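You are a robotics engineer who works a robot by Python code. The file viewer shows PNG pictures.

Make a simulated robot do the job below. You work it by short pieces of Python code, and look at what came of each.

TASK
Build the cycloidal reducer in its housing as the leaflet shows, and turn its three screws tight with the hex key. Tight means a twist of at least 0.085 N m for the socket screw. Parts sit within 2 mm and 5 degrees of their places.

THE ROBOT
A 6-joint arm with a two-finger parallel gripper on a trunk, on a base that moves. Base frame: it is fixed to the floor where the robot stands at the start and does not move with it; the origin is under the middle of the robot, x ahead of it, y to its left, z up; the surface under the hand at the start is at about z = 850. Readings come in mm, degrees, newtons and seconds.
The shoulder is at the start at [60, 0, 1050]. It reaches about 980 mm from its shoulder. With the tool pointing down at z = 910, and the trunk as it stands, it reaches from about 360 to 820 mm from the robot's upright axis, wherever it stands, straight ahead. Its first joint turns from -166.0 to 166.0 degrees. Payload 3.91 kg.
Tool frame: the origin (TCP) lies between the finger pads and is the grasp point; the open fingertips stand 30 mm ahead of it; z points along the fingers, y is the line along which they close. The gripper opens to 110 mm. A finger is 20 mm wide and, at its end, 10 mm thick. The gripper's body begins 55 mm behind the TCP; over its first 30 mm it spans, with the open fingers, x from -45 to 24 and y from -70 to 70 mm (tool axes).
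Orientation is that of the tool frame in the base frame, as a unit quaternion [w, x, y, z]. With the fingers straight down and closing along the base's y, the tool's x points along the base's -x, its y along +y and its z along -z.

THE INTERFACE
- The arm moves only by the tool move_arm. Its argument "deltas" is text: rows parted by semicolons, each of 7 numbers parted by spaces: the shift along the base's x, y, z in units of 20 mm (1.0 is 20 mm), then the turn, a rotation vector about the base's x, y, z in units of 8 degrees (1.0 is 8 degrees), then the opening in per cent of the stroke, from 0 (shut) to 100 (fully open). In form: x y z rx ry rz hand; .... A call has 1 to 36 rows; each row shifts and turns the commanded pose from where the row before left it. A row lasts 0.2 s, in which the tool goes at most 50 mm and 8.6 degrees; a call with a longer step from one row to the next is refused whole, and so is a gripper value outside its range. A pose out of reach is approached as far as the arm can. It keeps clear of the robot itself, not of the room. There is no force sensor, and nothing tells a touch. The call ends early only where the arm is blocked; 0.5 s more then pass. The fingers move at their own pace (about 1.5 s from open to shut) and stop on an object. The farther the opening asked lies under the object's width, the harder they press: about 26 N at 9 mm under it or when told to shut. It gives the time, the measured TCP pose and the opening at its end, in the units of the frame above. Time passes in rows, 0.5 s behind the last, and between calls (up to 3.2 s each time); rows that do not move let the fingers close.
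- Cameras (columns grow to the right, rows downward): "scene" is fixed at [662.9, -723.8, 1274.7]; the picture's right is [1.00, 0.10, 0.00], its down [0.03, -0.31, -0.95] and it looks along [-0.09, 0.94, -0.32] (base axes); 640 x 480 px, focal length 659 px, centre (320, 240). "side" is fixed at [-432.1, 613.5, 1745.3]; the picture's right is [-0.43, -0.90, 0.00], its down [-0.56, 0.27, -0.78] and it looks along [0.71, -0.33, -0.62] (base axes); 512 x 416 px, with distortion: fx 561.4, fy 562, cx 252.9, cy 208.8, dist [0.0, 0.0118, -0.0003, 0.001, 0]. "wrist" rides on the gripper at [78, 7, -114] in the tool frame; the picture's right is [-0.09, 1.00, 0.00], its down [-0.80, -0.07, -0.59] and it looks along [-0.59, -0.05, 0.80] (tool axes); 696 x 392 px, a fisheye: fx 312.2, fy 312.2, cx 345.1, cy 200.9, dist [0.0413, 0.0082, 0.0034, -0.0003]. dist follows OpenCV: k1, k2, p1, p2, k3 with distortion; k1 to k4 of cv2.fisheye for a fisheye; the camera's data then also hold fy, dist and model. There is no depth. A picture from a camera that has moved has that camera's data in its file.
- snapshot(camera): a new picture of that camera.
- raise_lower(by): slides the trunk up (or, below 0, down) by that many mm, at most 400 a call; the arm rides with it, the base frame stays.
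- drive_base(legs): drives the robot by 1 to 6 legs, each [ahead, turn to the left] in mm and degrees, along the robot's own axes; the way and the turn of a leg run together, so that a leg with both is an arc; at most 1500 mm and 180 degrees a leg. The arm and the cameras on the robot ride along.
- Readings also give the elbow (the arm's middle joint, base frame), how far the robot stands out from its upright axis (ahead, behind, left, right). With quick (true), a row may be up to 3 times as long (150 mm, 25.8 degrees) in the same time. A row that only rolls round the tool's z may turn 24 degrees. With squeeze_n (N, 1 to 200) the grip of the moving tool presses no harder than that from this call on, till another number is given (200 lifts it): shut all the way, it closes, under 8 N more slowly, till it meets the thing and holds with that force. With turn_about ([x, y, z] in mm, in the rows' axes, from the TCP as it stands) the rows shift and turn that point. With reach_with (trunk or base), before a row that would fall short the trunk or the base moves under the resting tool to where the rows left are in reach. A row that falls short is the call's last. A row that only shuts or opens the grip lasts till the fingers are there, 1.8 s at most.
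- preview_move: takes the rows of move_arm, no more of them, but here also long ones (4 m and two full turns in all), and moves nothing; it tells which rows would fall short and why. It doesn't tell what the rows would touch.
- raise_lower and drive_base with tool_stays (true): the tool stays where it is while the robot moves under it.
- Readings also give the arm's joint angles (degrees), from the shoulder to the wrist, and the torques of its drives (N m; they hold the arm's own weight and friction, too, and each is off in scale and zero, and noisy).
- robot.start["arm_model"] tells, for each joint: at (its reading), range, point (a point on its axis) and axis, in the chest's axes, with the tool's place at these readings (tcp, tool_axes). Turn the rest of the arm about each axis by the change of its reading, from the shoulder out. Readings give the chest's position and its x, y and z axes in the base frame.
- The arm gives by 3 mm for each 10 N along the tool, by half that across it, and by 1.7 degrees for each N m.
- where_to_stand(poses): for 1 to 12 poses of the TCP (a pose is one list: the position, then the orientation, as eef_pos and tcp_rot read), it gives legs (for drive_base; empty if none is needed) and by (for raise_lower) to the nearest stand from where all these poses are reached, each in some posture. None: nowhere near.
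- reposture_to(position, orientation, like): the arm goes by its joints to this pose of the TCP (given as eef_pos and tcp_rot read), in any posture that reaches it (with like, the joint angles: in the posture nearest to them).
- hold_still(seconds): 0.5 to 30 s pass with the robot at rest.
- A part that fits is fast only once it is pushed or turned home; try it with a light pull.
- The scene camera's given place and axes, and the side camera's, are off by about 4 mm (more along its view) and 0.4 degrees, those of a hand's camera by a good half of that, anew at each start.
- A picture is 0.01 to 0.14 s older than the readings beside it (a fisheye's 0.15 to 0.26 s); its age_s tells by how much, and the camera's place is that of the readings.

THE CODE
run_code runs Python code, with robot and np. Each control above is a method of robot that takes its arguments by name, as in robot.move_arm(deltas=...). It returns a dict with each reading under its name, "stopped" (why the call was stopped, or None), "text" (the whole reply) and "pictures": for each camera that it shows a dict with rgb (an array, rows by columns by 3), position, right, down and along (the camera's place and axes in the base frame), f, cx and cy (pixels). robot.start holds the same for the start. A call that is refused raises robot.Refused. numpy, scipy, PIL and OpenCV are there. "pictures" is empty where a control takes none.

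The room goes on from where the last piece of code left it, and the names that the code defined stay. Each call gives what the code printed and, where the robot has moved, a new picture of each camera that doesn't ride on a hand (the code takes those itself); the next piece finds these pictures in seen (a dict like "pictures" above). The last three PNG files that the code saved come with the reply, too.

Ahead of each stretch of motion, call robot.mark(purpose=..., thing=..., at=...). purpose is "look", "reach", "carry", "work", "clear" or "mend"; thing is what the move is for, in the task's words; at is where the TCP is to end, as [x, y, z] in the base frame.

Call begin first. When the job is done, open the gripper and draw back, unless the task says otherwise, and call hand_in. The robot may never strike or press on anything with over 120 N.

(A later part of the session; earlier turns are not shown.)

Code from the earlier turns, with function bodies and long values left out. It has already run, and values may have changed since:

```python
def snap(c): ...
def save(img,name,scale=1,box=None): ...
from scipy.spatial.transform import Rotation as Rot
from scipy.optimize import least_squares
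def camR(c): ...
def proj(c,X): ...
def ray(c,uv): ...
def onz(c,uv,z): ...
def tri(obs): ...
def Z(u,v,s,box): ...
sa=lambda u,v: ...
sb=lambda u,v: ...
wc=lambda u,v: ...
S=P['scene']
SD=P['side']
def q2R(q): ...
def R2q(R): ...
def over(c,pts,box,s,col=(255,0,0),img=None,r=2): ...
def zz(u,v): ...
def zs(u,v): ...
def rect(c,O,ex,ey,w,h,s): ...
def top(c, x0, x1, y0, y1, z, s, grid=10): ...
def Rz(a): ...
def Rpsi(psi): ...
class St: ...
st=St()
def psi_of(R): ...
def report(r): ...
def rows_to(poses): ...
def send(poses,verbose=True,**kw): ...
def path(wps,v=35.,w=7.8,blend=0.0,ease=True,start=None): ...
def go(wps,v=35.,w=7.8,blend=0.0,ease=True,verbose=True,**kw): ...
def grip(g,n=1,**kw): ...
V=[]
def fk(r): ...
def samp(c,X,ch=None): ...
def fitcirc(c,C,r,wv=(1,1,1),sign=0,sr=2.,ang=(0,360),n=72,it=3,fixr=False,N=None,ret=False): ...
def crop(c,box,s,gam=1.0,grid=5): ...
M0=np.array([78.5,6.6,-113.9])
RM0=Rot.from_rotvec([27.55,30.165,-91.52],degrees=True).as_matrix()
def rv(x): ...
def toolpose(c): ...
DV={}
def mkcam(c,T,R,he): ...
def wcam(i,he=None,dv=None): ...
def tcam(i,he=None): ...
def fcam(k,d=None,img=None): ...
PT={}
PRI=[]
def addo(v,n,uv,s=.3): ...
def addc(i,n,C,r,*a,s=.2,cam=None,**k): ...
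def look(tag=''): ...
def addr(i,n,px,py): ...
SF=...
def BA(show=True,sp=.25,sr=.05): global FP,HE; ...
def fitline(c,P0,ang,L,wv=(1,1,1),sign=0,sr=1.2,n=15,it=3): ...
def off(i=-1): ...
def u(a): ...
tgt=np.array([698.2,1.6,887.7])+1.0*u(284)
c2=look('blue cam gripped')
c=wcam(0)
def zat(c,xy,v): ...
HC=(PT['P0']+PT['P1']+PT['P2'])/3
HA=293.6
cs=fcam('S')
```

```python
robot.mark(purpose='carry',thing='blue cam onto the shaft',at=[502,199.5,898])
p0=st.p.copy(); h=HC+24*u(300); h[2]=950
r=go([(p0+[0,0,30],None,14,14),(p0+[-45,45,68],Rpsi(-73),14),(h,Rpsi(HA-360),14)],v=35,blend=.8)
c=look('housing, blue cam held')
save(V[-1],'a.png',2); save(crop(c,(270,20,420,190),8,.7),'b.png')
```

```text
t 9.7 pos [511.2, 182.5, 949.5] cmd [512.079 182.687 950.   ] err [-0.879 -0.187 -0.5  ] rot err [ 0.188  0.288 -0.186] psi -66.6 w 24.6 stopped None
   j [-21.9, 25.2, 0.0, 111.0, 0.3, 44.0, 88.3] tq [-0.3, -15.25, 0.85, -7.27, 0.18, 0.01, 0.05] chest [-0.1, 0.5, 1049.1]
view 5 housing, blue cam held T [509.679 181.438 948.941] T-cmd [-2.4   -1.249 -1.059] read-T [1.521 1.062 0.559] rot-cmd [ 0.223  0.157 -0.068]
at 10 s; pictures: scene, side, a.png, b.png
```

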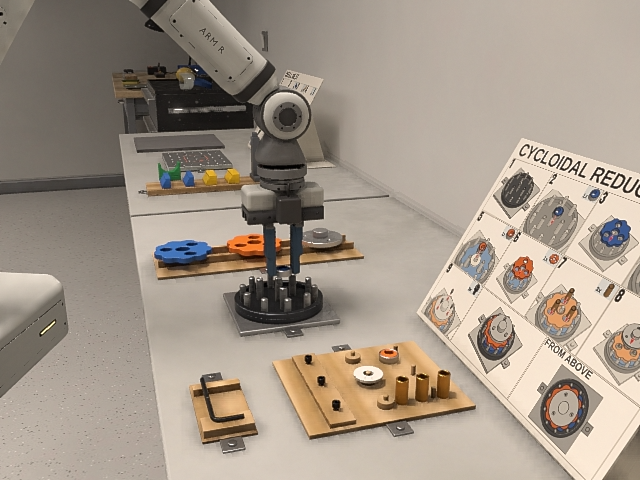

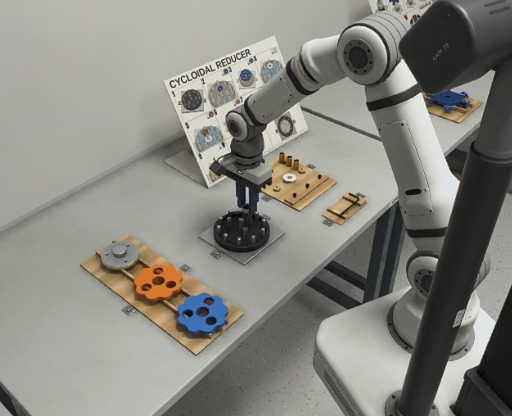

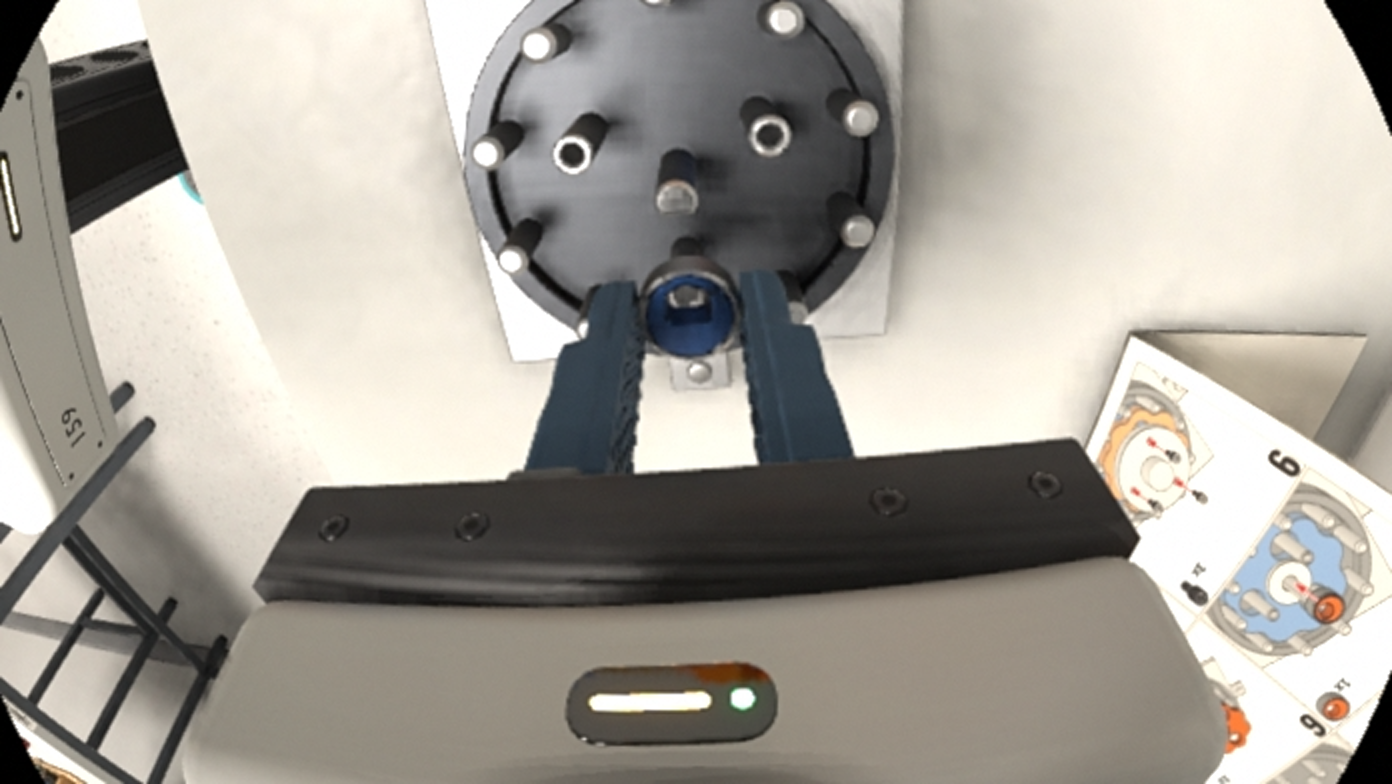

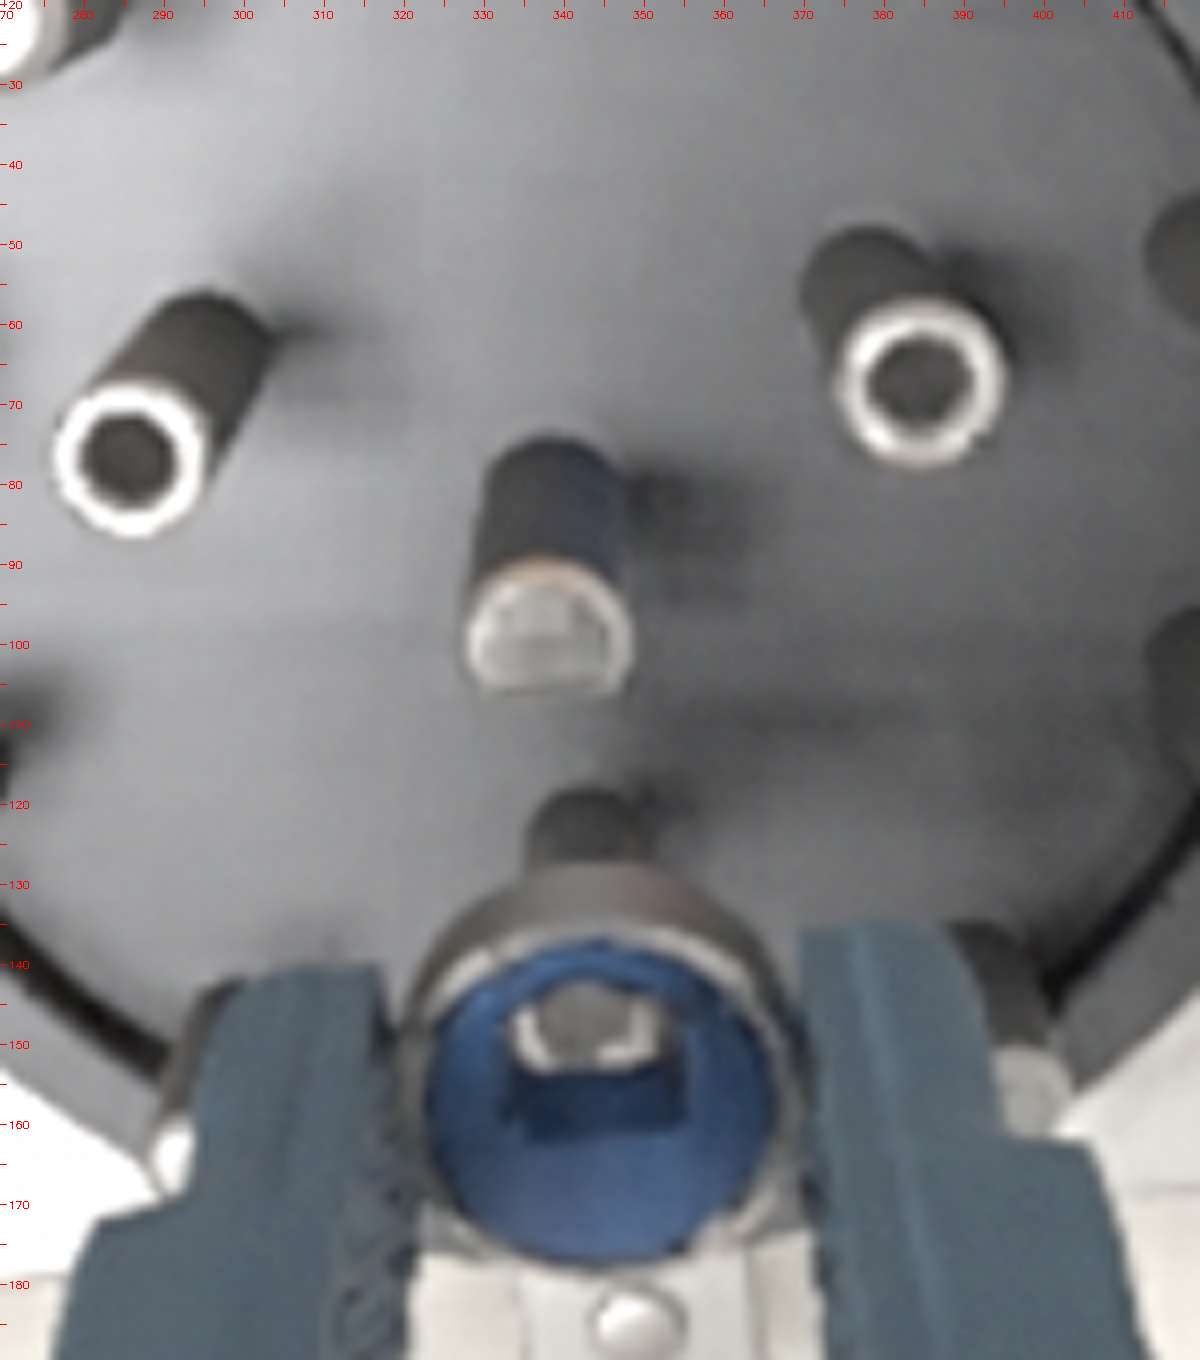

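```python
def toolpose(c):
    if 'tp' not in c:
        R1=camR(c).T@RM0; T1=np.asarray(c['position'])-R1@M0
        T3,R3=fk(c['r']); T3=T3+[0,-.5,.8]
        T=.3*T1+.35*c['T']+.2*T3+.15*c['cp']
        w=sum(k*Rot.from_matrix(R@c['cR'].T).as_rotvec() for k,R in((.25,R1),(.25,c['Rt']),(.3,R3)))
        c['tp']=(T,Rot.from_rotvec(w).as_matrix()@c['cR'])
    return c['tp']
for i,c in enumerate(V):
    T3,R3=fk(c['r']);print(i,'fk',T3-c['cp'],Rot.from_matrix(R3@c['cR'].T).as_rotvec(degrees=True),'mean',toolpose(c)[0]-c['cp'],Rot.from_matrix(toolpose(c)[1]@c['cR'].T).as_rotvec(degrees=True))
DV.clear()
c=wcam(5)
for n in('P1','P2'): addc(5,n,PT[n],3.2,(1,1,1),-1,s=.15)
for k in range(10):
    X=HC+54*u(HA+36*k);X[2]=891
    addc(0,'pin%d'%k,X,4.4,(1,1,1),1,s=.4)
    if k in(2,3,4,6,7,8): addc(5,'pin%d'%k,X,4.4,(1,1,1),1,s=.35,sr=1.8)
for i in (3,4):
    addc(i,'white0',PT['white0'],6.3,(0,0,1),-1,s=.2)
    addc(i,'orange0',PT['orange0'],11,(1,0,-1),1,s=.3,ang=(180,360))
addc(3,'blue0',PT['blue0'],11.2,(-1,0,1),1,s=.2)
def hfit(D):
    Pp=np.array([D['P%d'%k] for k in range(3)]);Q=np.array([D['pin%d'%k] for k in range(10)])
    C=Pp.mean(0); zp=(Pp[:,0]-C[0]+1j*(Pp[:,1]-C[1]))*np.exp(-2j*np.pi*np.arange(3)/3); zq=(Q[:,0]-C[0]+1j*(Q[:,1]-C[1]))*np.exp(-2j*np.pi*np.arange(10)/10)
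    return C,zp,zq,Q
def hpri(D):
    C,zp,zq,Q=hfit(D); a=zp-zp.mean();b=zq-zq.mean()
    return np.concatenate([a.real/.03,a.imag/.03,b.real/.05,b.imag/.05,(Q[:,2]-Q[:,2].mean())/.05,[np.angle(zp.mean()/zq.mean())/.001,(C[2]-Q[:,2].mean()-8.5)/1]])
PRI.append(hpri)
BA(show=['P','pin0','white','orange'],sp=.45,sr=.08)
C,zp,zq,Q=hfit(PT);print(C,abs(zp.mean()),abs(zq.mean()),np.degrees(np.angle(zq.mean()))%360,Q[0,2])
c=wcam(5);t=tcam(5)
save(np.hstack([top(c,C[0]-12,C[0]+12,C[1]-12,C[1]+12,902.5,28,2),top(t,-14,14,-12,12,22.8,28,2)[:672]]),'a.png')
```

```text
0 fk [ 0.118  0.635 -0.655] [-0.002 -0.015  0.   ] mean [-0.078  0.083  0.258] [-0.018  0.02  -0.032]
1 fk [-0.692  2.154 -0.83 ] [-0.005 -0.014  0.001] mean [-1.259  1.066 -0.185] [-0.025  0.01   0.041]
2 fk [-1.316  1.468 -0.987] [-0.005  0.086 -0.098] mean [-1.472  1.186 -0.082] [ 0.025  0.105 -0.101]
3 fk [0.577 1.097 1.076] [-0.005  0.186 -0.098] mean [ 0.291 -0.127  0.795] [-0.001  0.174 -0.079]
4 fk [ 0.259  1.382 -0.133] [ 0.075  0.086 -0.058] mean [0.069 0.047 0.653] [ 0.026  0.047 -0.057]
5 fk [-0.45   0.215 -0.709] [ 0.117  0.248 -0.213] mean [-1.118 -0.497 -0.474] [ 0.138  0.186 -0.127]
5 P1 [517.364 228.051 899.491] 3.48 0.12
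5 P2 [469.565 206.858 899.492] 3.44 0.09
0 pin0 [522.332 151.9   891.   ] 4.59 0.14
0 pin1 [547.571 174.527 891.   ] 4.55 0.18
0 pin2 [554.631 207.534 891.   ] 4.16 0.2
5 pin2 [554.415 209.432 891.   ] 4.81 0.35
0 pin3 [540.96  238.311 891.   ] 4.13 0.13
5 pin3 [541.233 240.686 891.   ] 4.58 0.35
0 pin4 [511.994 255.959 891.   ] 4.14 0.2
5 pin4 [510.827 257.553 891.   ] 3.45 0.32
0 pin5 [478.036 253.145 891.   ] 4.03 0.25
0 pin6 [452.323 230.161 891.   ] 3.89 0.29
5 pin6 [451.568 231.366 891.   ] 3.49 0.07
0 pin7 [444.851 196.862 891.   ] 3.58 0.12
5 pin7 [444.307 198.212 891.   ] 3.51 0.06
0 pin8 [458.421 165.66  891.   ] 3.69 0.15
5 pin8 [459.063 167.701 891.   ] 4.23 0.54
0 pin9 [488.35  148.546 891.   ] 4.11 0.28
3 white0 [646.269  -6.471 867.584] 6.29 0.13
3 orange0 [670.595  51.369 865.83 ] 11.08 0.08
4 white0 [646.019  -6.007 867.584] 6.28 0.1
4 orange0 [670.25   51.823 865.83 ] 11.11 0.11
3 blue0 [699.51    0.416 865.858] 11.32 0.34
cost 42.0 HE [-2.031  0.028 -0.231  0.123 -0.178  0.044] +- [0.364 0.332 0.644 0.106 0.107 0.086] 
FP [ 9.474  0.955 30.018] S [-2.686  2.89   0.142 -0.011  0.381  0.469] D [ 0. -0.  0. -0.  0. -0.]
 dv 0 [-0.029  0.131 -0.029  0.048  0.     0.08 ]
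 dv 1 [-0.094  0.041  0.184 -0.006  0.035  0.113]
 dv 2 [-0.551 -0.261  0.162  0.022  0.02  -0.062]
 dv 3 [-0.753  0.562 -0.358 -0.002  0.013 -0.009]
 dv 4 [-0.339  0.225  0.002  0.001  0.003 -0.024]
 dv 5 [ 0.465 -0.932  0.015 -0.05  -0.005 -0.052]
  P0 [512.162 175.209 899.713] +- [0.38  0.407 0.787]
  P1 [517.821 227.078 899.71 ] +- [0.409 0.455 0.788]
  P2 [470.075 206.039 899.717] +- [0.408 0.45  0.787]
  orange0 [669.971  52.073 865.905] +- [0.288 0.312 0.735]
  pin0 [522.266 152.264 890.93 ] +- [0.384 0.405 0.857]
  white0 [645.593  -5.77  867.484] +- [0.301 0.361 0.719]
finger res [ 0.308 -0.003  0.421 -0.137  0.108  0.023 -0.109  0.214 -0.361 -0.032  0.092 -0.094 -0.067 -0.081  0.12   0.146] [-0.092 -0.201 -0.536 -0.412  0.421  0.19   0.749 -0.076 -0.823  0.197]
  bad 5 pin3 [-0.984 -0.183]
  bad 5 pin8 [-1.191  0.74 ]
[500.019 202.775 899.713] 30.12275590042812 55.1938296501232 293.76906393897985 890.9298796027089
at 10 s; pictures: a.png
```

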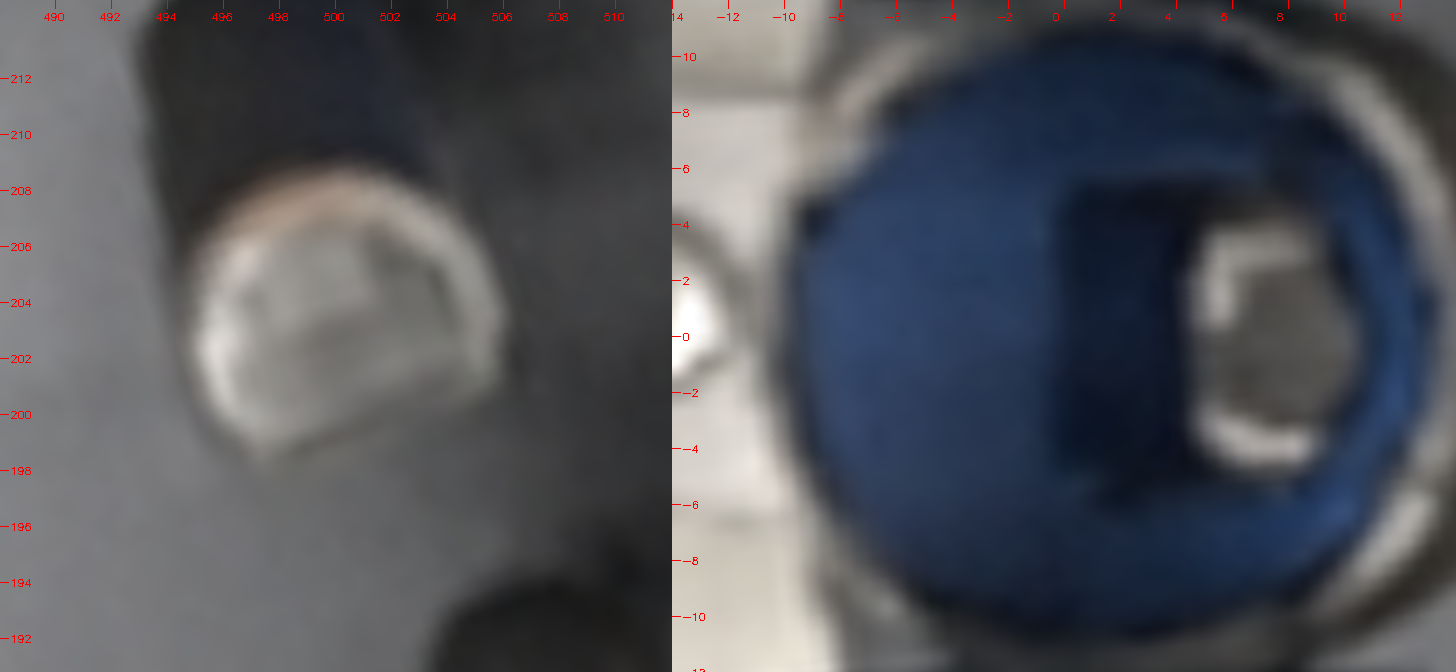

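```python
HC=C.copy();HA=293.75
print('shaft flat',fitline(c,np.array([*HC[:2],902.5])+3.3*u(HA),HA,6,(1,1,1),0,sr=1))
print('shaft round',fitcirc(c,[*HC[:2],901.5],5.7,(1,1,1),1,sr=1,ang=(20,200)))
print('shaft base',fitcirc(c,[*HC[:2],865],5.8,(1,1,1),-1,sr=1.5,ang=(70,190)))
print('post base',fitcirc(c,[*PT['P2'][:2],865],5.8,(1,1,1),-1,sr=1.5,ang=(0,140)),fitcirc(c,[*PT['P2'][:2],899],5.6,(1,1,1),1,sr=1.))
for i in (4,5):
    t=tcam(i)
    print(i,'cam',fitcirc(t,[1.3,0,22.8],11.2,(-1,0,1),1,sr=1.2),'flat top',fitline(t,[0,0,22.8],180,7,(1,1,1),-1,sr=1),'flat bottom',fitline(t,[.4,0,32.8],180,6,(1,1,-1),1,sr=1.2))
    print('   hole near edge',fitcirc(t,[4.3,0,22.8],6.4,(-1,0,1),-1,sr=1,ang=(-60,60),fixr=True))
t=tcam(5)
print('outer bottom',fitcirc(t,[1.3,0,32.8],12.5,(1,1,1),0,sr=1.2,ang=(-60,60),fixr=True))
print('T',c['T'],'off',off(5),'psi',psi_of(c['Rt']), Rot.from_matrix(c['Rt']@st.R.T).as_rotvec(degrees=True))
print('shaft in tool',c['Rt'].T@(np.array([*HC[:2],902.5])-c['T']))
```

```text
shaft flat (array([501.087, 200.346, 902.5  ]), np.float64(297.93), np.float64(0.111))
shaft round (array([500.443, 202.997, 901.5  ]), np.float64(5.311840064315991), np.float64(0.11061376449112606))
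shaft base (array([500.054, 202.244, 865.   ]), np.float64(5.977096037616586), np.float64(0.06481024864067333))
post base (array([470.111, 205.654, 865.   ]), np.float64(5.617073267689655), np.float64(0.2680649681231275)) (array([470.043, 205.947, 899.   ]), np.float64(5.053339670824459), np.float64(0.12889336688531142))
4 cam (array([ 1.348,  0.297, 22.8  ]), np.float64(11.183026646535392), np.float64(0.3622600104730551)) flat top (array([-0.317,  0.003, 22.8  ]), np.float64(175.61), np.float64(0.28)) flat bottom (array([-0.169,  0.007, 32.8  ]), np.float64(174.5), np.float64(0.127))
   hole near edge (array([ 4.2 ,  0.12, 22.8 ]), 6.4, np.float64(0.10104579298185677))
5 cam (array([ 1.698, -0.032, 22.8  ]), np.float64(11.010861682171283), np.float64(0.32256712834969536)) flat top (array([-0.43,  0.  , 22.8 ]), np.float64(177.6), np.float64(0.114)) flat bottom (array([-0.563,  0.007, 32.8  ]), np.float64(175.47), np.float64(0.131))
   hole near edge (array([ 4.35 , -0.135, 22.8  ]), 6.4, np.float64(0.09805384219141049))
outer bottom (array([ 1.664, -0.079, 32.8  ]), 12.5, np.float64(0.19344158743322626))
T [511.427 181.257 949.541] off [-0.653 -1.429 -0.459] psi -66.57982760439398 [ 0.088  0.181 -0.18 ]
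shaft in tool [24.153 -1.808 47.11 ]
at 10 s; pictures: none, as the robot has not moved
```

```python
t=tcam(3);print(fitline(t,[0,-1.3,22.8],180,7,(1,1,1),-1,sr=1),fitline(t,[0,-1.3,32.8],180,6,(1,1,-1),1,sr=1.2))
def hname(): return ['P0','P1','P2']
def locate(i=-1,posts=(1,2),pins=(),extra=(),zt=None,show=True):
    """tool pose of view i from housing landmarks"""
    i=i%len(V)
    for it in range(2):
        c=wcam(i);ob=[]
        for k in posts:
            X=PT['P%d'%k];C2,r2,e=fitcirc(c,X,3.4,(1,1,1),-1,sr=1.5);ob.append((X,proj(c,C2)[0],.15))
            if show and it: print('  P',k,C2-X,round(r2,2),round(e,2))
        for X,r_,wv,sg,kw in extra:
            C2,r2,e=fitcirc(c,X,r_,wv,sg,**kw);ob.append((np.array(X,float),proj(c,C2)[0],.25))
            if show and it: print('  X',C2-X,round(r2,2),round(e,2))
        def res(d):
            cc=wcam(i,None,d);return np.concatenate([((proj(cc,X)[0]-uv)/s) for X,uv,s in ob]+[d/np.array([.6,.6,.4,.08,.08,.08])])
        s=least_squares(res,DV.get(i,np.zeros(6)));DV[i]=s.x
    c=wcam(i)
    if show: print('located',i,'dv',s.x,'T',c['T'],'off',c['T']-V[i]['cp'],'psi %.2f'%psi_of(c['Rt']),'cost %.1f'%s.cost)
    return c
psi=-68.8; hole=np.array([4.3,0,33.])
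tgt=np.array([*HC[:2],906])-Rpsi(psi)@hole
r=go([(tgt-off(5)*[.7,.5,1],Rpsi(psi),14)],v=12)
look('cam over shaft'); c=locate()
print('shaft in tool',c['Rt'].T@(np.array([*HC[:2],902.5])-c['T']))
save(np.hstack([crop(c,(270,60,420,190),7,.7),crop(V[-1]['S'],(255,255,305,320),14,.7)]),'a.png')
```

```text
(array([ 0.455, -1.303, 22.8  ]), np.float64(175.99), np.float64(0.309)) (array([-0.045, -1.301, 32.8  ]), np.float64(183.45), np.float64(0.118))
t 10.8 pos [501.6, 200.8, 939.5] cmd [502.031 199.481 939.459] err [-0.431  1.319  0.041] rot err [-0.03   0.159  0.243] psi -68.6 w 24.6 stopped None
   j [-24.4, 25.8, 0.0, 112.0, 0.2, 42.2, 93.0] tq [-0.2, -16.19, 1.02, -6.49, 0.25, -0.14, 0.03] chest [-0.0, 0.6, 1049.1]
view 6 cam over shaft T [500.924 200.631 939.436] T-cmd [-1.108  1.151 -0.023] read-T [0.676 0.169 0.064] rot-cmd [0.046 0.058 0.121]
  P 1 [-0.142  0.12   0.   ] 3.06 0.15
  P 2 [ 0.149 -0.075  0.   ] 3.44 0.12
located 6 dv [ 0.165 -1.771  1.144  0.007 -0.032 -0.12 ] T [501.089 198.861 940.58 ] off [-0.943 -0.62   1.121] psi -68.80 cost 14.4
shaft in tool [ 3.997  0.422 38.084]
at 11 s; pictures: scene, side, a.png
```

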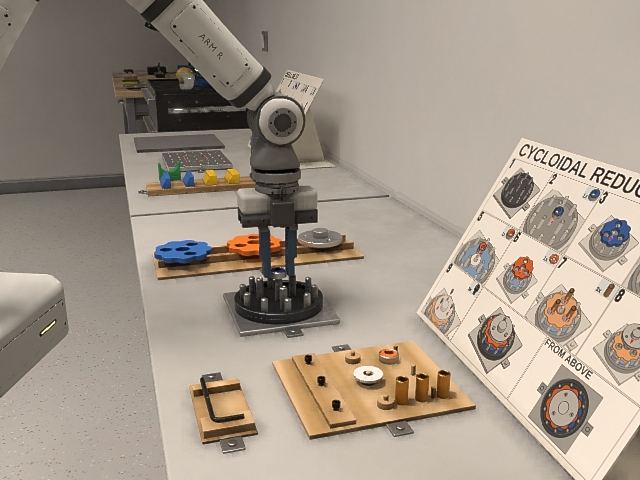

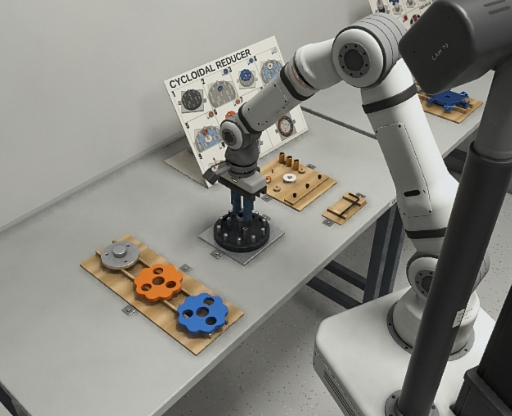

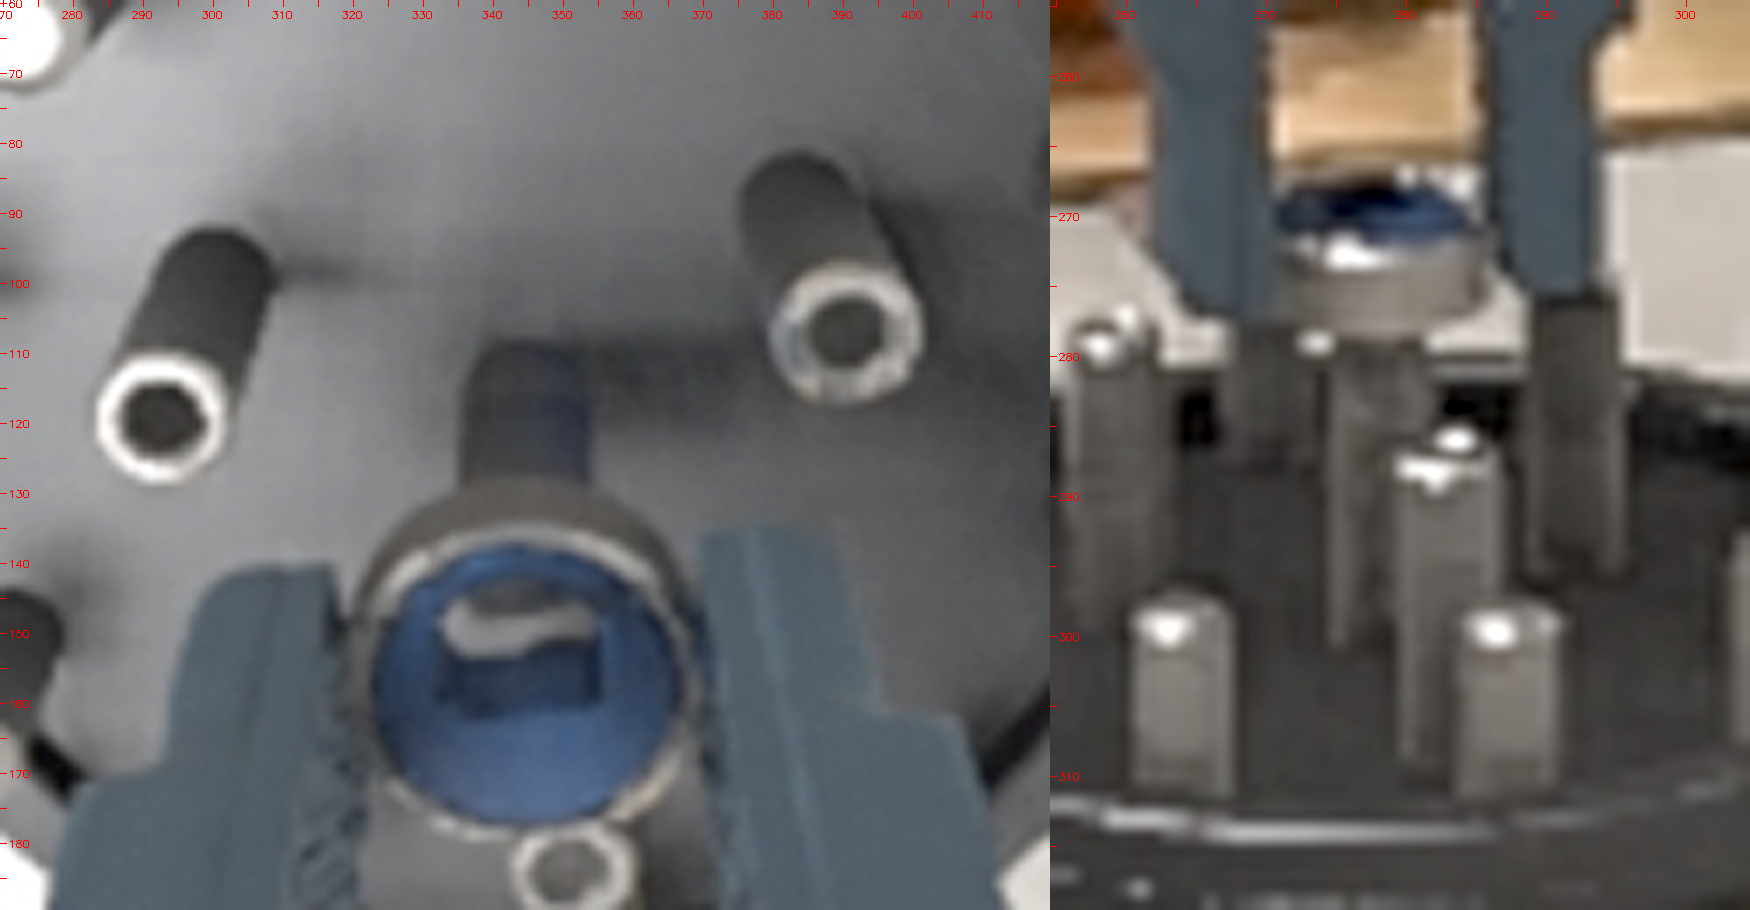

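```python
c=wcam(6)
for n in('P0','P1','P2'): addc(6,n,PT[n],3.2,(1,1,1),-1,s=.2,sr=1.3)
for k in (3,4,5,6,7): addc(6,'pin%d'%k,PT['pin%d'%k],4.0,(1,1,1),1,s=.45,sr=1.5)
SF.append(('S',6,-1,-1,(270.9,277.5)));SF.append(('S',6,-1,1,(288.7,275.7)))
BA(show=['P','pin0'],sp=.5,sr=.08)
C,zp,zq,Q=hfit(PT);print(C,abs(zp.mean()),abs(zq.mean()),np.degrees(np.angle(zq.mean()))%360,Q[0,2]);HC=C.copy()
c=wcam(6);t=tcam(6);cs=fcam('S',img=V[6]['S'])
print('T',c['T'],'shaft in tool',c['Rt'].T@(np.array([*HC[:2],902.5])-c['T']))
print('base',fitcirc(c,[*HC[:2],865],5.8,(1,1,1),-1,sr=1.5,ang=(60,170)))
cc=c['T']+c['Rt']@[1.6,0,0]
print('cam bottom',zat(cs,cc+12.5*u(280),279.2),'top',zat(cs,cc,269.8), 'shaft top',zat(cs,HC,277.8))
def circ(C,r,a0=0,a1=360,n=60): return np.array([np.array(C,float)+r*u(a) for a in np.linspace(a0,a1,n)])
def Dsh(C,a,r,f): 
    h=np.degrees(np.arccos(f/r)); p=circ(C,r,a+h,a+360-h,30); return np.vstack([p,np.linspace(p[0],p[-1],10)])
box=(310,100,380,185)
im=crop(c,box,12,.6); im=over(c,Dsh([*HC[:2],902.5],HA,4.9,2.4),box,12,img=im,r=1.5); im=over(c,Dsh([*HC[:2],865],HA,6,3.5),box,12,img=im,r=1.5)
im=over(t,Dsh([4.3,0,22.8],178,6.4,4),box,12,(0,255,0),img=im,r=1.5);im=over(t,Dsh([4.3,0,32.8],178,6.4,4),box,12,(255,255,0),img=im,r=1.5)
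save(np.hstack([im,crop(c,box,12,.6)]),'a.png')
```

```text
6 P0 [511.808 175.109 899.713] 3.41 0.24
6 P1 [517.665 227.191 899.71 ] 3.05 0.15
6 P2 [470.22  205.962 899.717] 3.44 0.12
6 pin3 [541.473 239.317 890.934] 4.71 0.4
6 pin4 [512.255 257.063 890.927] 4.26 0.33
6 pin5 [477.701 252.776 890.931] 3.27 0.1
6 pin6 [452.195 230.314 890.933] 3.4 0.05
6 pin7 [444.808 197.153 890.932] 3.51 0.05
cost 54.1 HE [-1.718 -0.088 -0.6    0.154 -0.231  0.02 ] +- [0.351 0.343 0.632 0.105 0.11  0.082] 
FP [ 9.504  1.069 30.04 ] S [-1.725  1.261  1.085  0.008  0.43   0.473] D [ 0.  0.  0. -0. -0. -0.]
 dv 0 [-0.212  0.494  0.348  0.036  0.007  0.046]
 dv 1 [ 0.024  0.025  0.203 -0.003  0.022  0.13 ]
 dv 2 [-0.251 -0.333  0.018  0.026  0.01  -0.046]
 dv 3 [-0.418  0.506 -0.521 -0.002  0.011 -0.006]
 dv 4 [-0.005  0.172 -0.129  0.001 -0.003 -0.024]
 dv 5 [ 0.588 -0.137 -0.427 -0.045 -0.004 -0.039]
 dv 6 [ 0.359 -0.845  0.464 -0.01  -0.015 -0.011]
  P0 [512.333 175.938 898.899] +- [0.336 0.359 0.741]
  P1 [517.999 227.972 898.889] +- [0.356 0.379 0.741]
  P2 [470.127 206.84  898.909] +- [0.362 0.382 0.741]
  pin0 [522.51  152.872 890.309] +- [0.343 0.369 0.79 ]
finger res [ 0.332  0.003  0.447 -0.128 -0.044 -0.007 -0.265  0.173 -0.485 -0.024  0.143 -0.12  -0.209 -0.073  0.193  0.12 ] [-0.213 -0.24  -0.536 -0.474  0.417  0.138  0.842 -0.093 -0.725  0.182 -0.1   -0.19  -0.496 -0.014]
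  bad 5 pin3 [-0.938 -0.163]
  bad 5 pin8 [-1.279  0.829]
  bad 6 pin4 [-1.156  0.47 ]
[500.153 203.583 898.899] 30.210661434202454 55.4214732891106 293.7896962994381 890.3092156091025
T [501.282 199.786 939.9  ] shaft in tool [ 3.916  0.346 37.403]
base (array([500.249, 203.449, 865.   ]), np.float64(6.04817209077187), np.float64(0.30571382861408325))
cam bottom (np.float64(906.2), np.float64(278.1398095460035)) top (np.float64(916.5), np.float64(277.9716438231435)) shaft top (np.float64(902.5), np.float64(278.0024293753792))
at 11 s; pictures: a.png
```

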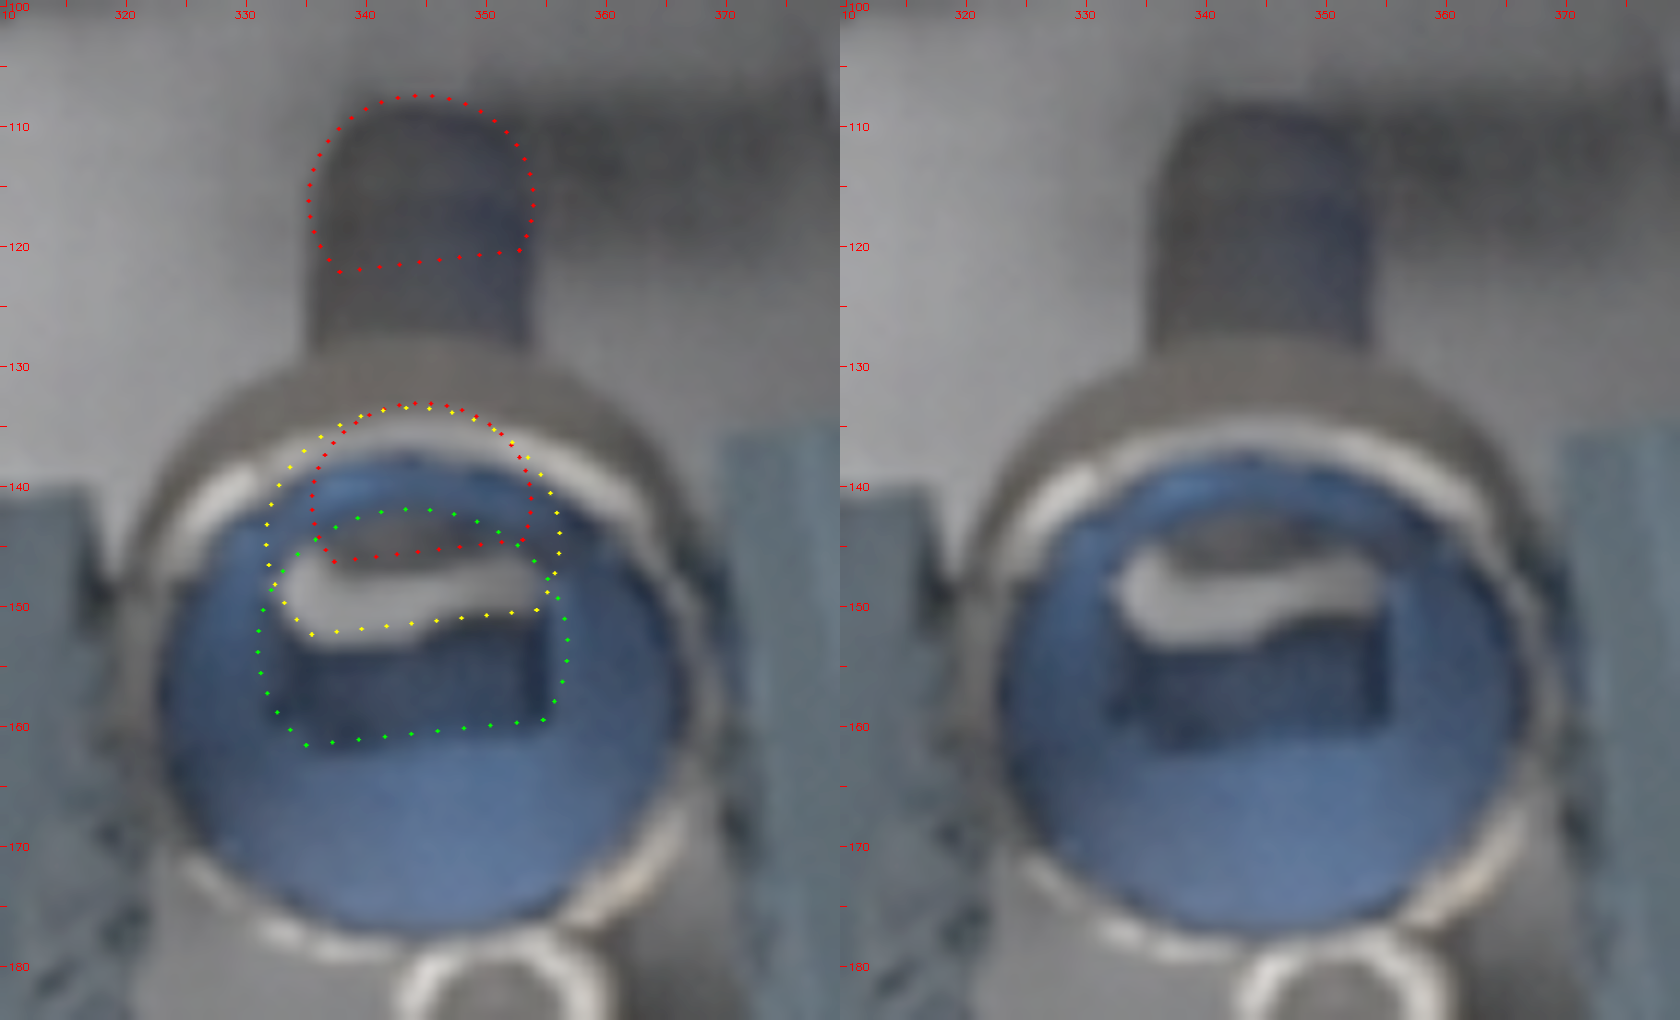

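```python
p=st.p+0.3*u(21)
r=go([(p+[0,0,-10],None,14)],v=3)
look('cam entering'); c=locate(posts=(0,1,2))
print('shaft in tool',c['Rt'].T@(np.array([*HC[:2],902.5])-c['T']))
save(np.hstack([crop(c,(270,70,420,200),7,.7),crop(V[-1]['S'],(255,255,305,320),14,.7)]),'a.png')
```

```text
t 12.3 pos [503.0, 198.5, 930.5] cmd [502.311 199.588 929.459] err [ 0.689 -1.088  1.041] rot err [0.    0.    0.243] psi -68.6 w 24.6 stopped None
   j [-24.2, 26.7, 0.0, 112.4, 0.1, 40.9, 92.8] tq [-0.73, -16.35, 0.79, -5.96, 0.13, 0.09, 0.06] chest [0.1, 0.5, 1049.1]
view 7 cam entering T [501.989 198.907 930.113] T-cmd [-0.322 -0.681  0.654] read-T [ 1.011 -0.407  0.387] rot-cmd [0.024 0.    0.145]
  P 0 [-0.144 -0.138  0.   ] 3.32 0.18
  P 1 [0.009 0.218 0.   ] 3.43 0.34
  P 2 [ 0.098 -0.166  0.   ] 3.43 0.28
located 7 dv [ 0.018  0.333 -0.682  0.043 -0.048 -0.054] T [502.007 199.24  929.431] off [-0.304 -0.348 -0.028] psi -68.71 cost 11.7
shaft in tool [ 4.699 -0.183 26.934]
at 12 s; pictures: scene, side, a.png
```

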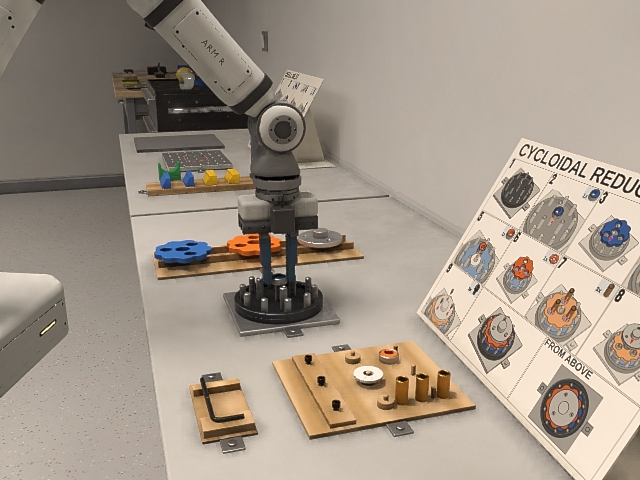

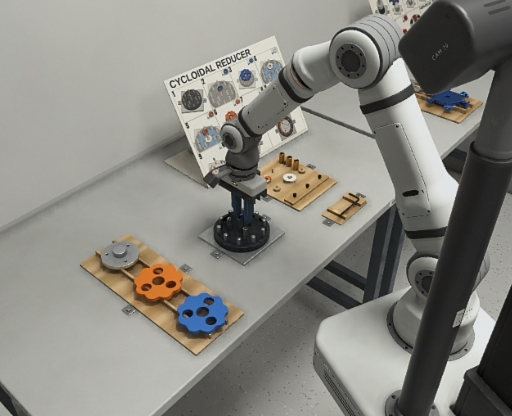

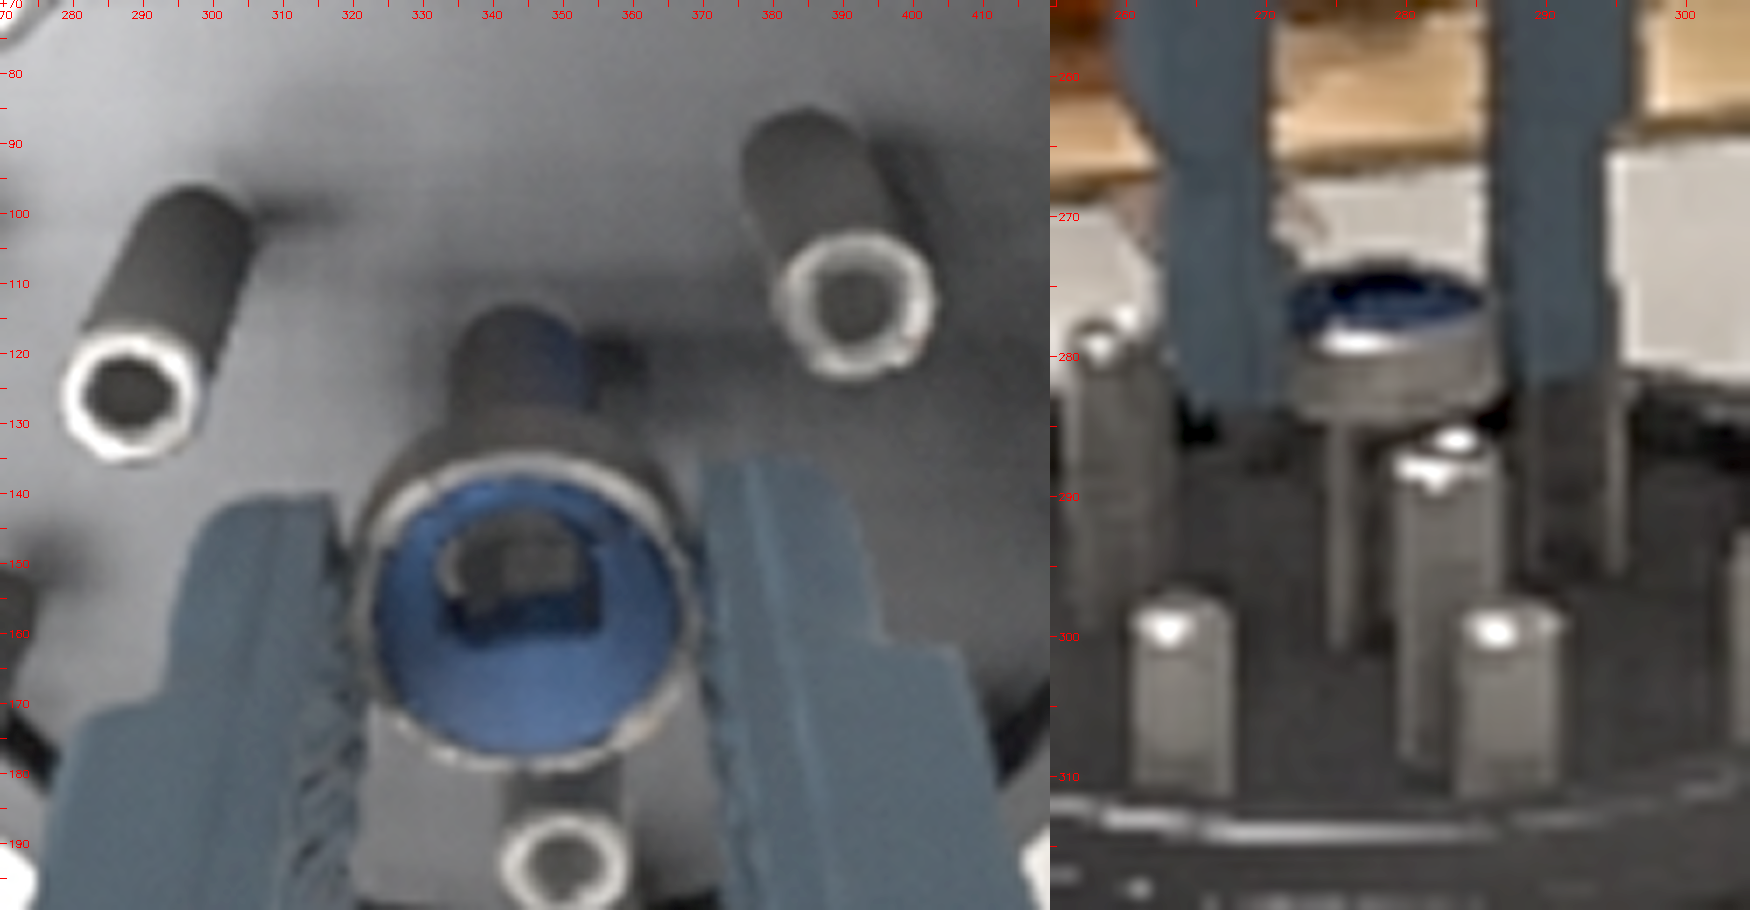

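```python
p=st.p.copy()
r=go([([p[0],p[1],903],None,14,7),([p[0],p[1],896],None,14,3)])
look('cam down'); c=locate(posts=(1,2))
print('shaft in tool',c['Rt'].T@(np.array([*HC[:2],902.5])-c['T']))
print(fitcirc(tcam(-1),[1.6,0,23],11.2,(-1,0,1),1,sr=1.2,ang=(60,300)))
save(np.hstack([crop(c,(260,90,430,220),7,.7),crop(V[-1]['S'],(255,255,305,320),14,.7)]),'a.png')
```

```text
t 14.3 pos [502.9, 200.0, 897.9] cmd [502.311 199.588 896.   ] err [0.589 0.412 1.9  ] rot err [-0.095  0.065  0.243] psi -68.6 w 24.6 stopped None
   j [-24.3, 30.2, 0.0, 113.0, 0.0, 36.8, 93.0] tq [-1.41, -13.22, 0.79, -5.31, 0.65, -0.44, -0.02] chest [-0.4, 0.2, 1049.2]
view 8 cam down T [502.257 199.858 897.92 ] T-cmd [-0.054  0.27   1.92 ] read-T [ 0.643  0.142 -0.02 ] rot-cmd [-0.012  0.005  0.137]
  P 1 [ 0.019 -0.048  0.   ] 3.16 0.27
  P 2 [-0.009  0.062  0.   ] 3.23 0.48
located 8 dv [-0.097 -0.268  0.18  -0.012  0.033  0.069] T [502.16 199.59 898.1 ] off [-0.151  0.002  2.1  ] psi -68.59 cost 1.4
shaft in tool [ 4.449 -0.415 -4.4  ]
(array([ 2.864,  0.135, 23.   ]), np.float64(11.212074071578368), np.float64(0.5977389873936328))
at 14 s; pictures: scene, side, a.png
```

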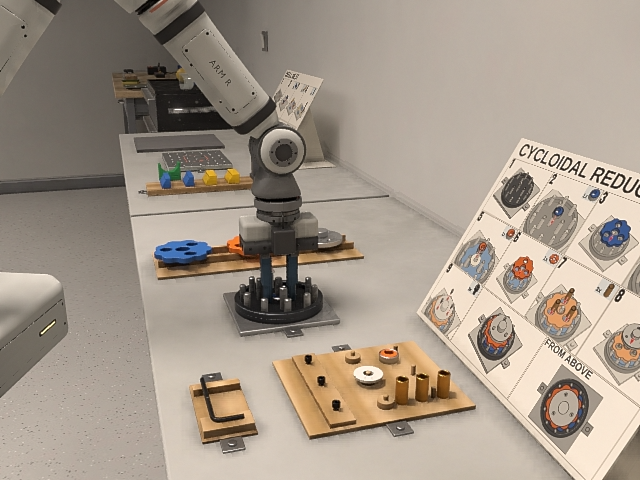

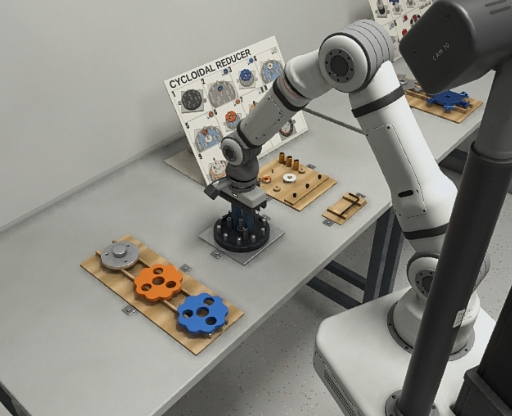

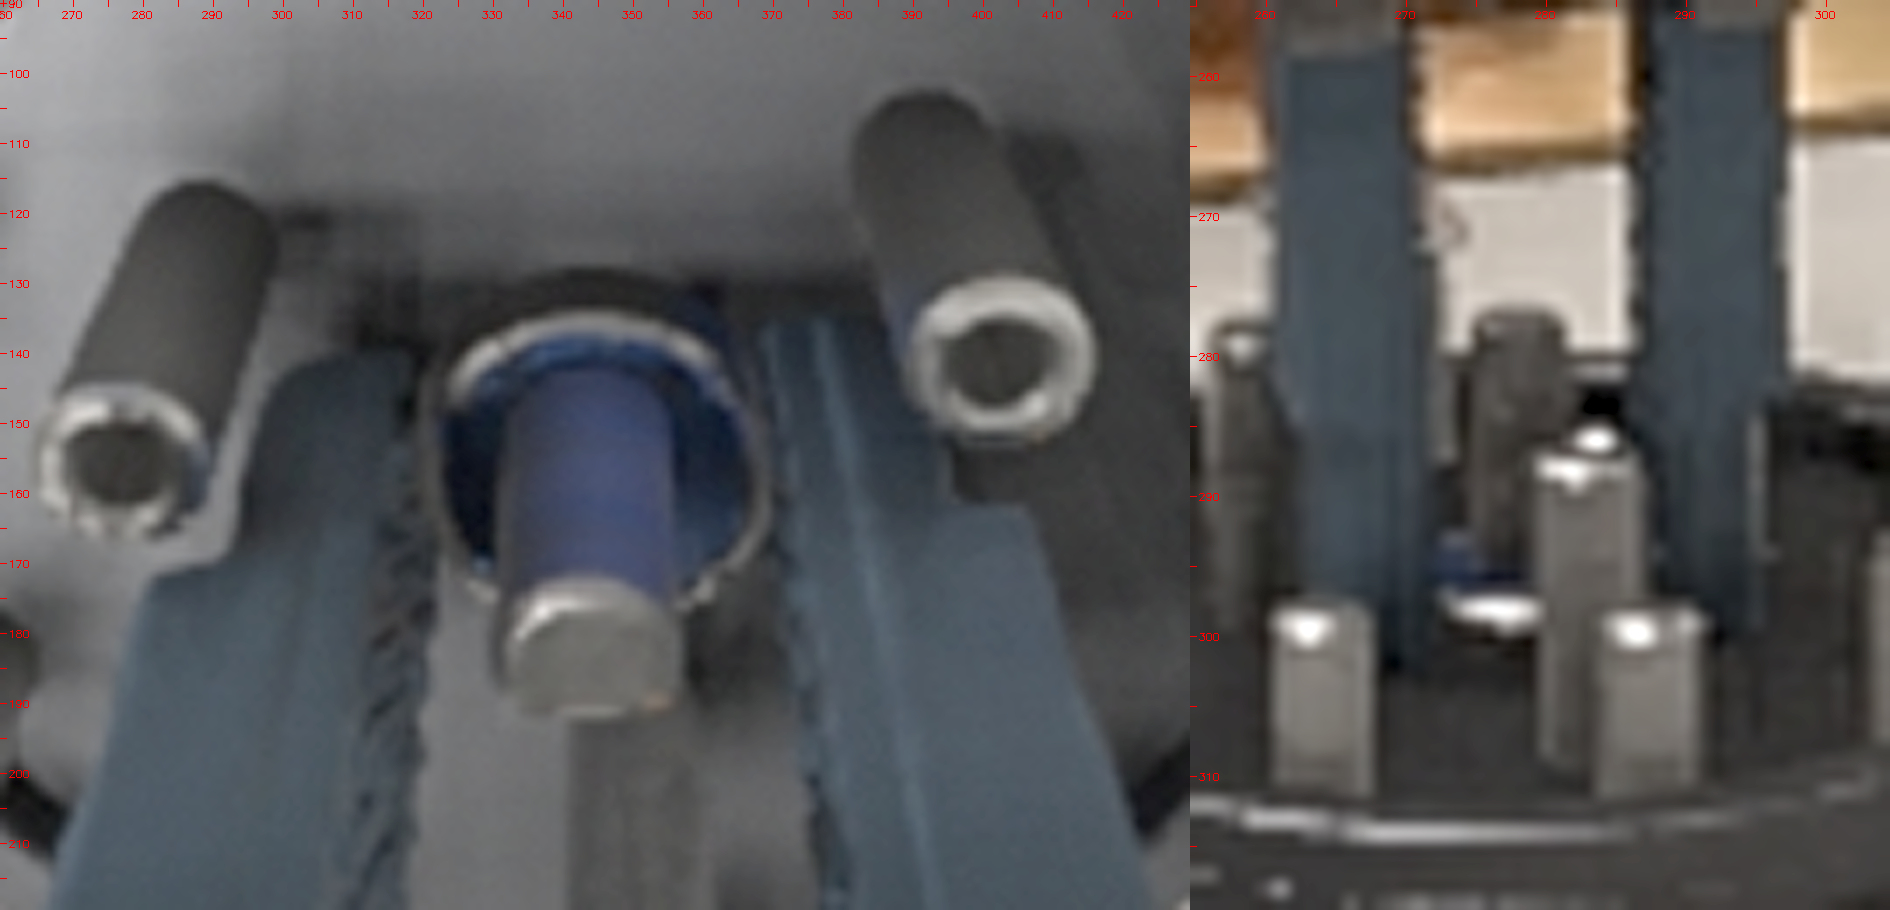

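```python
sd7=lambda u_,v_:Z(u_,v_,7,(70,195))
for n,uv in dict(P0=sd7(1259,136),P1=sd7(1113,166),P2=sd7(1227,235)).items(): addo('D',n,uv,.5)
save(crop(SD,(235,145,375,230),10),'c.png')
cd=fcam('D')
for n in('P0','P1','P2','tc1','tc2','tc3','white0','orange0','blue0','sc1','sc2','sc3'): print(n,proj(cd,PT[n])[0])
print(sd7(1259,136),sd7(1113,166),sd7(1227,235))
save(crop(S,(145,222,365,285),7),'a.png')
```

```text
P0 [249.391 213.427]
P1 [228.453 218.003]
P2 [245.021 227.418]
tc1 [299.628 209.728]
tc2 [337.7   180.291]
tc3 [241.279 179.396]
white0 [289.514 176.113]
orange0 [266.236 177.189]
blue0 [278.137 167.14 ]
sc1 [294.733 192.972]
sc2 [307.492 183.528]
sc3 [319.79  174.507]
(249.42857142857142, 214.0) (228.57142857142858, 218.28571428571428) (244.85714285714286, 228.14285714285714)
at 14 s; pictures: c.png, a.png
```

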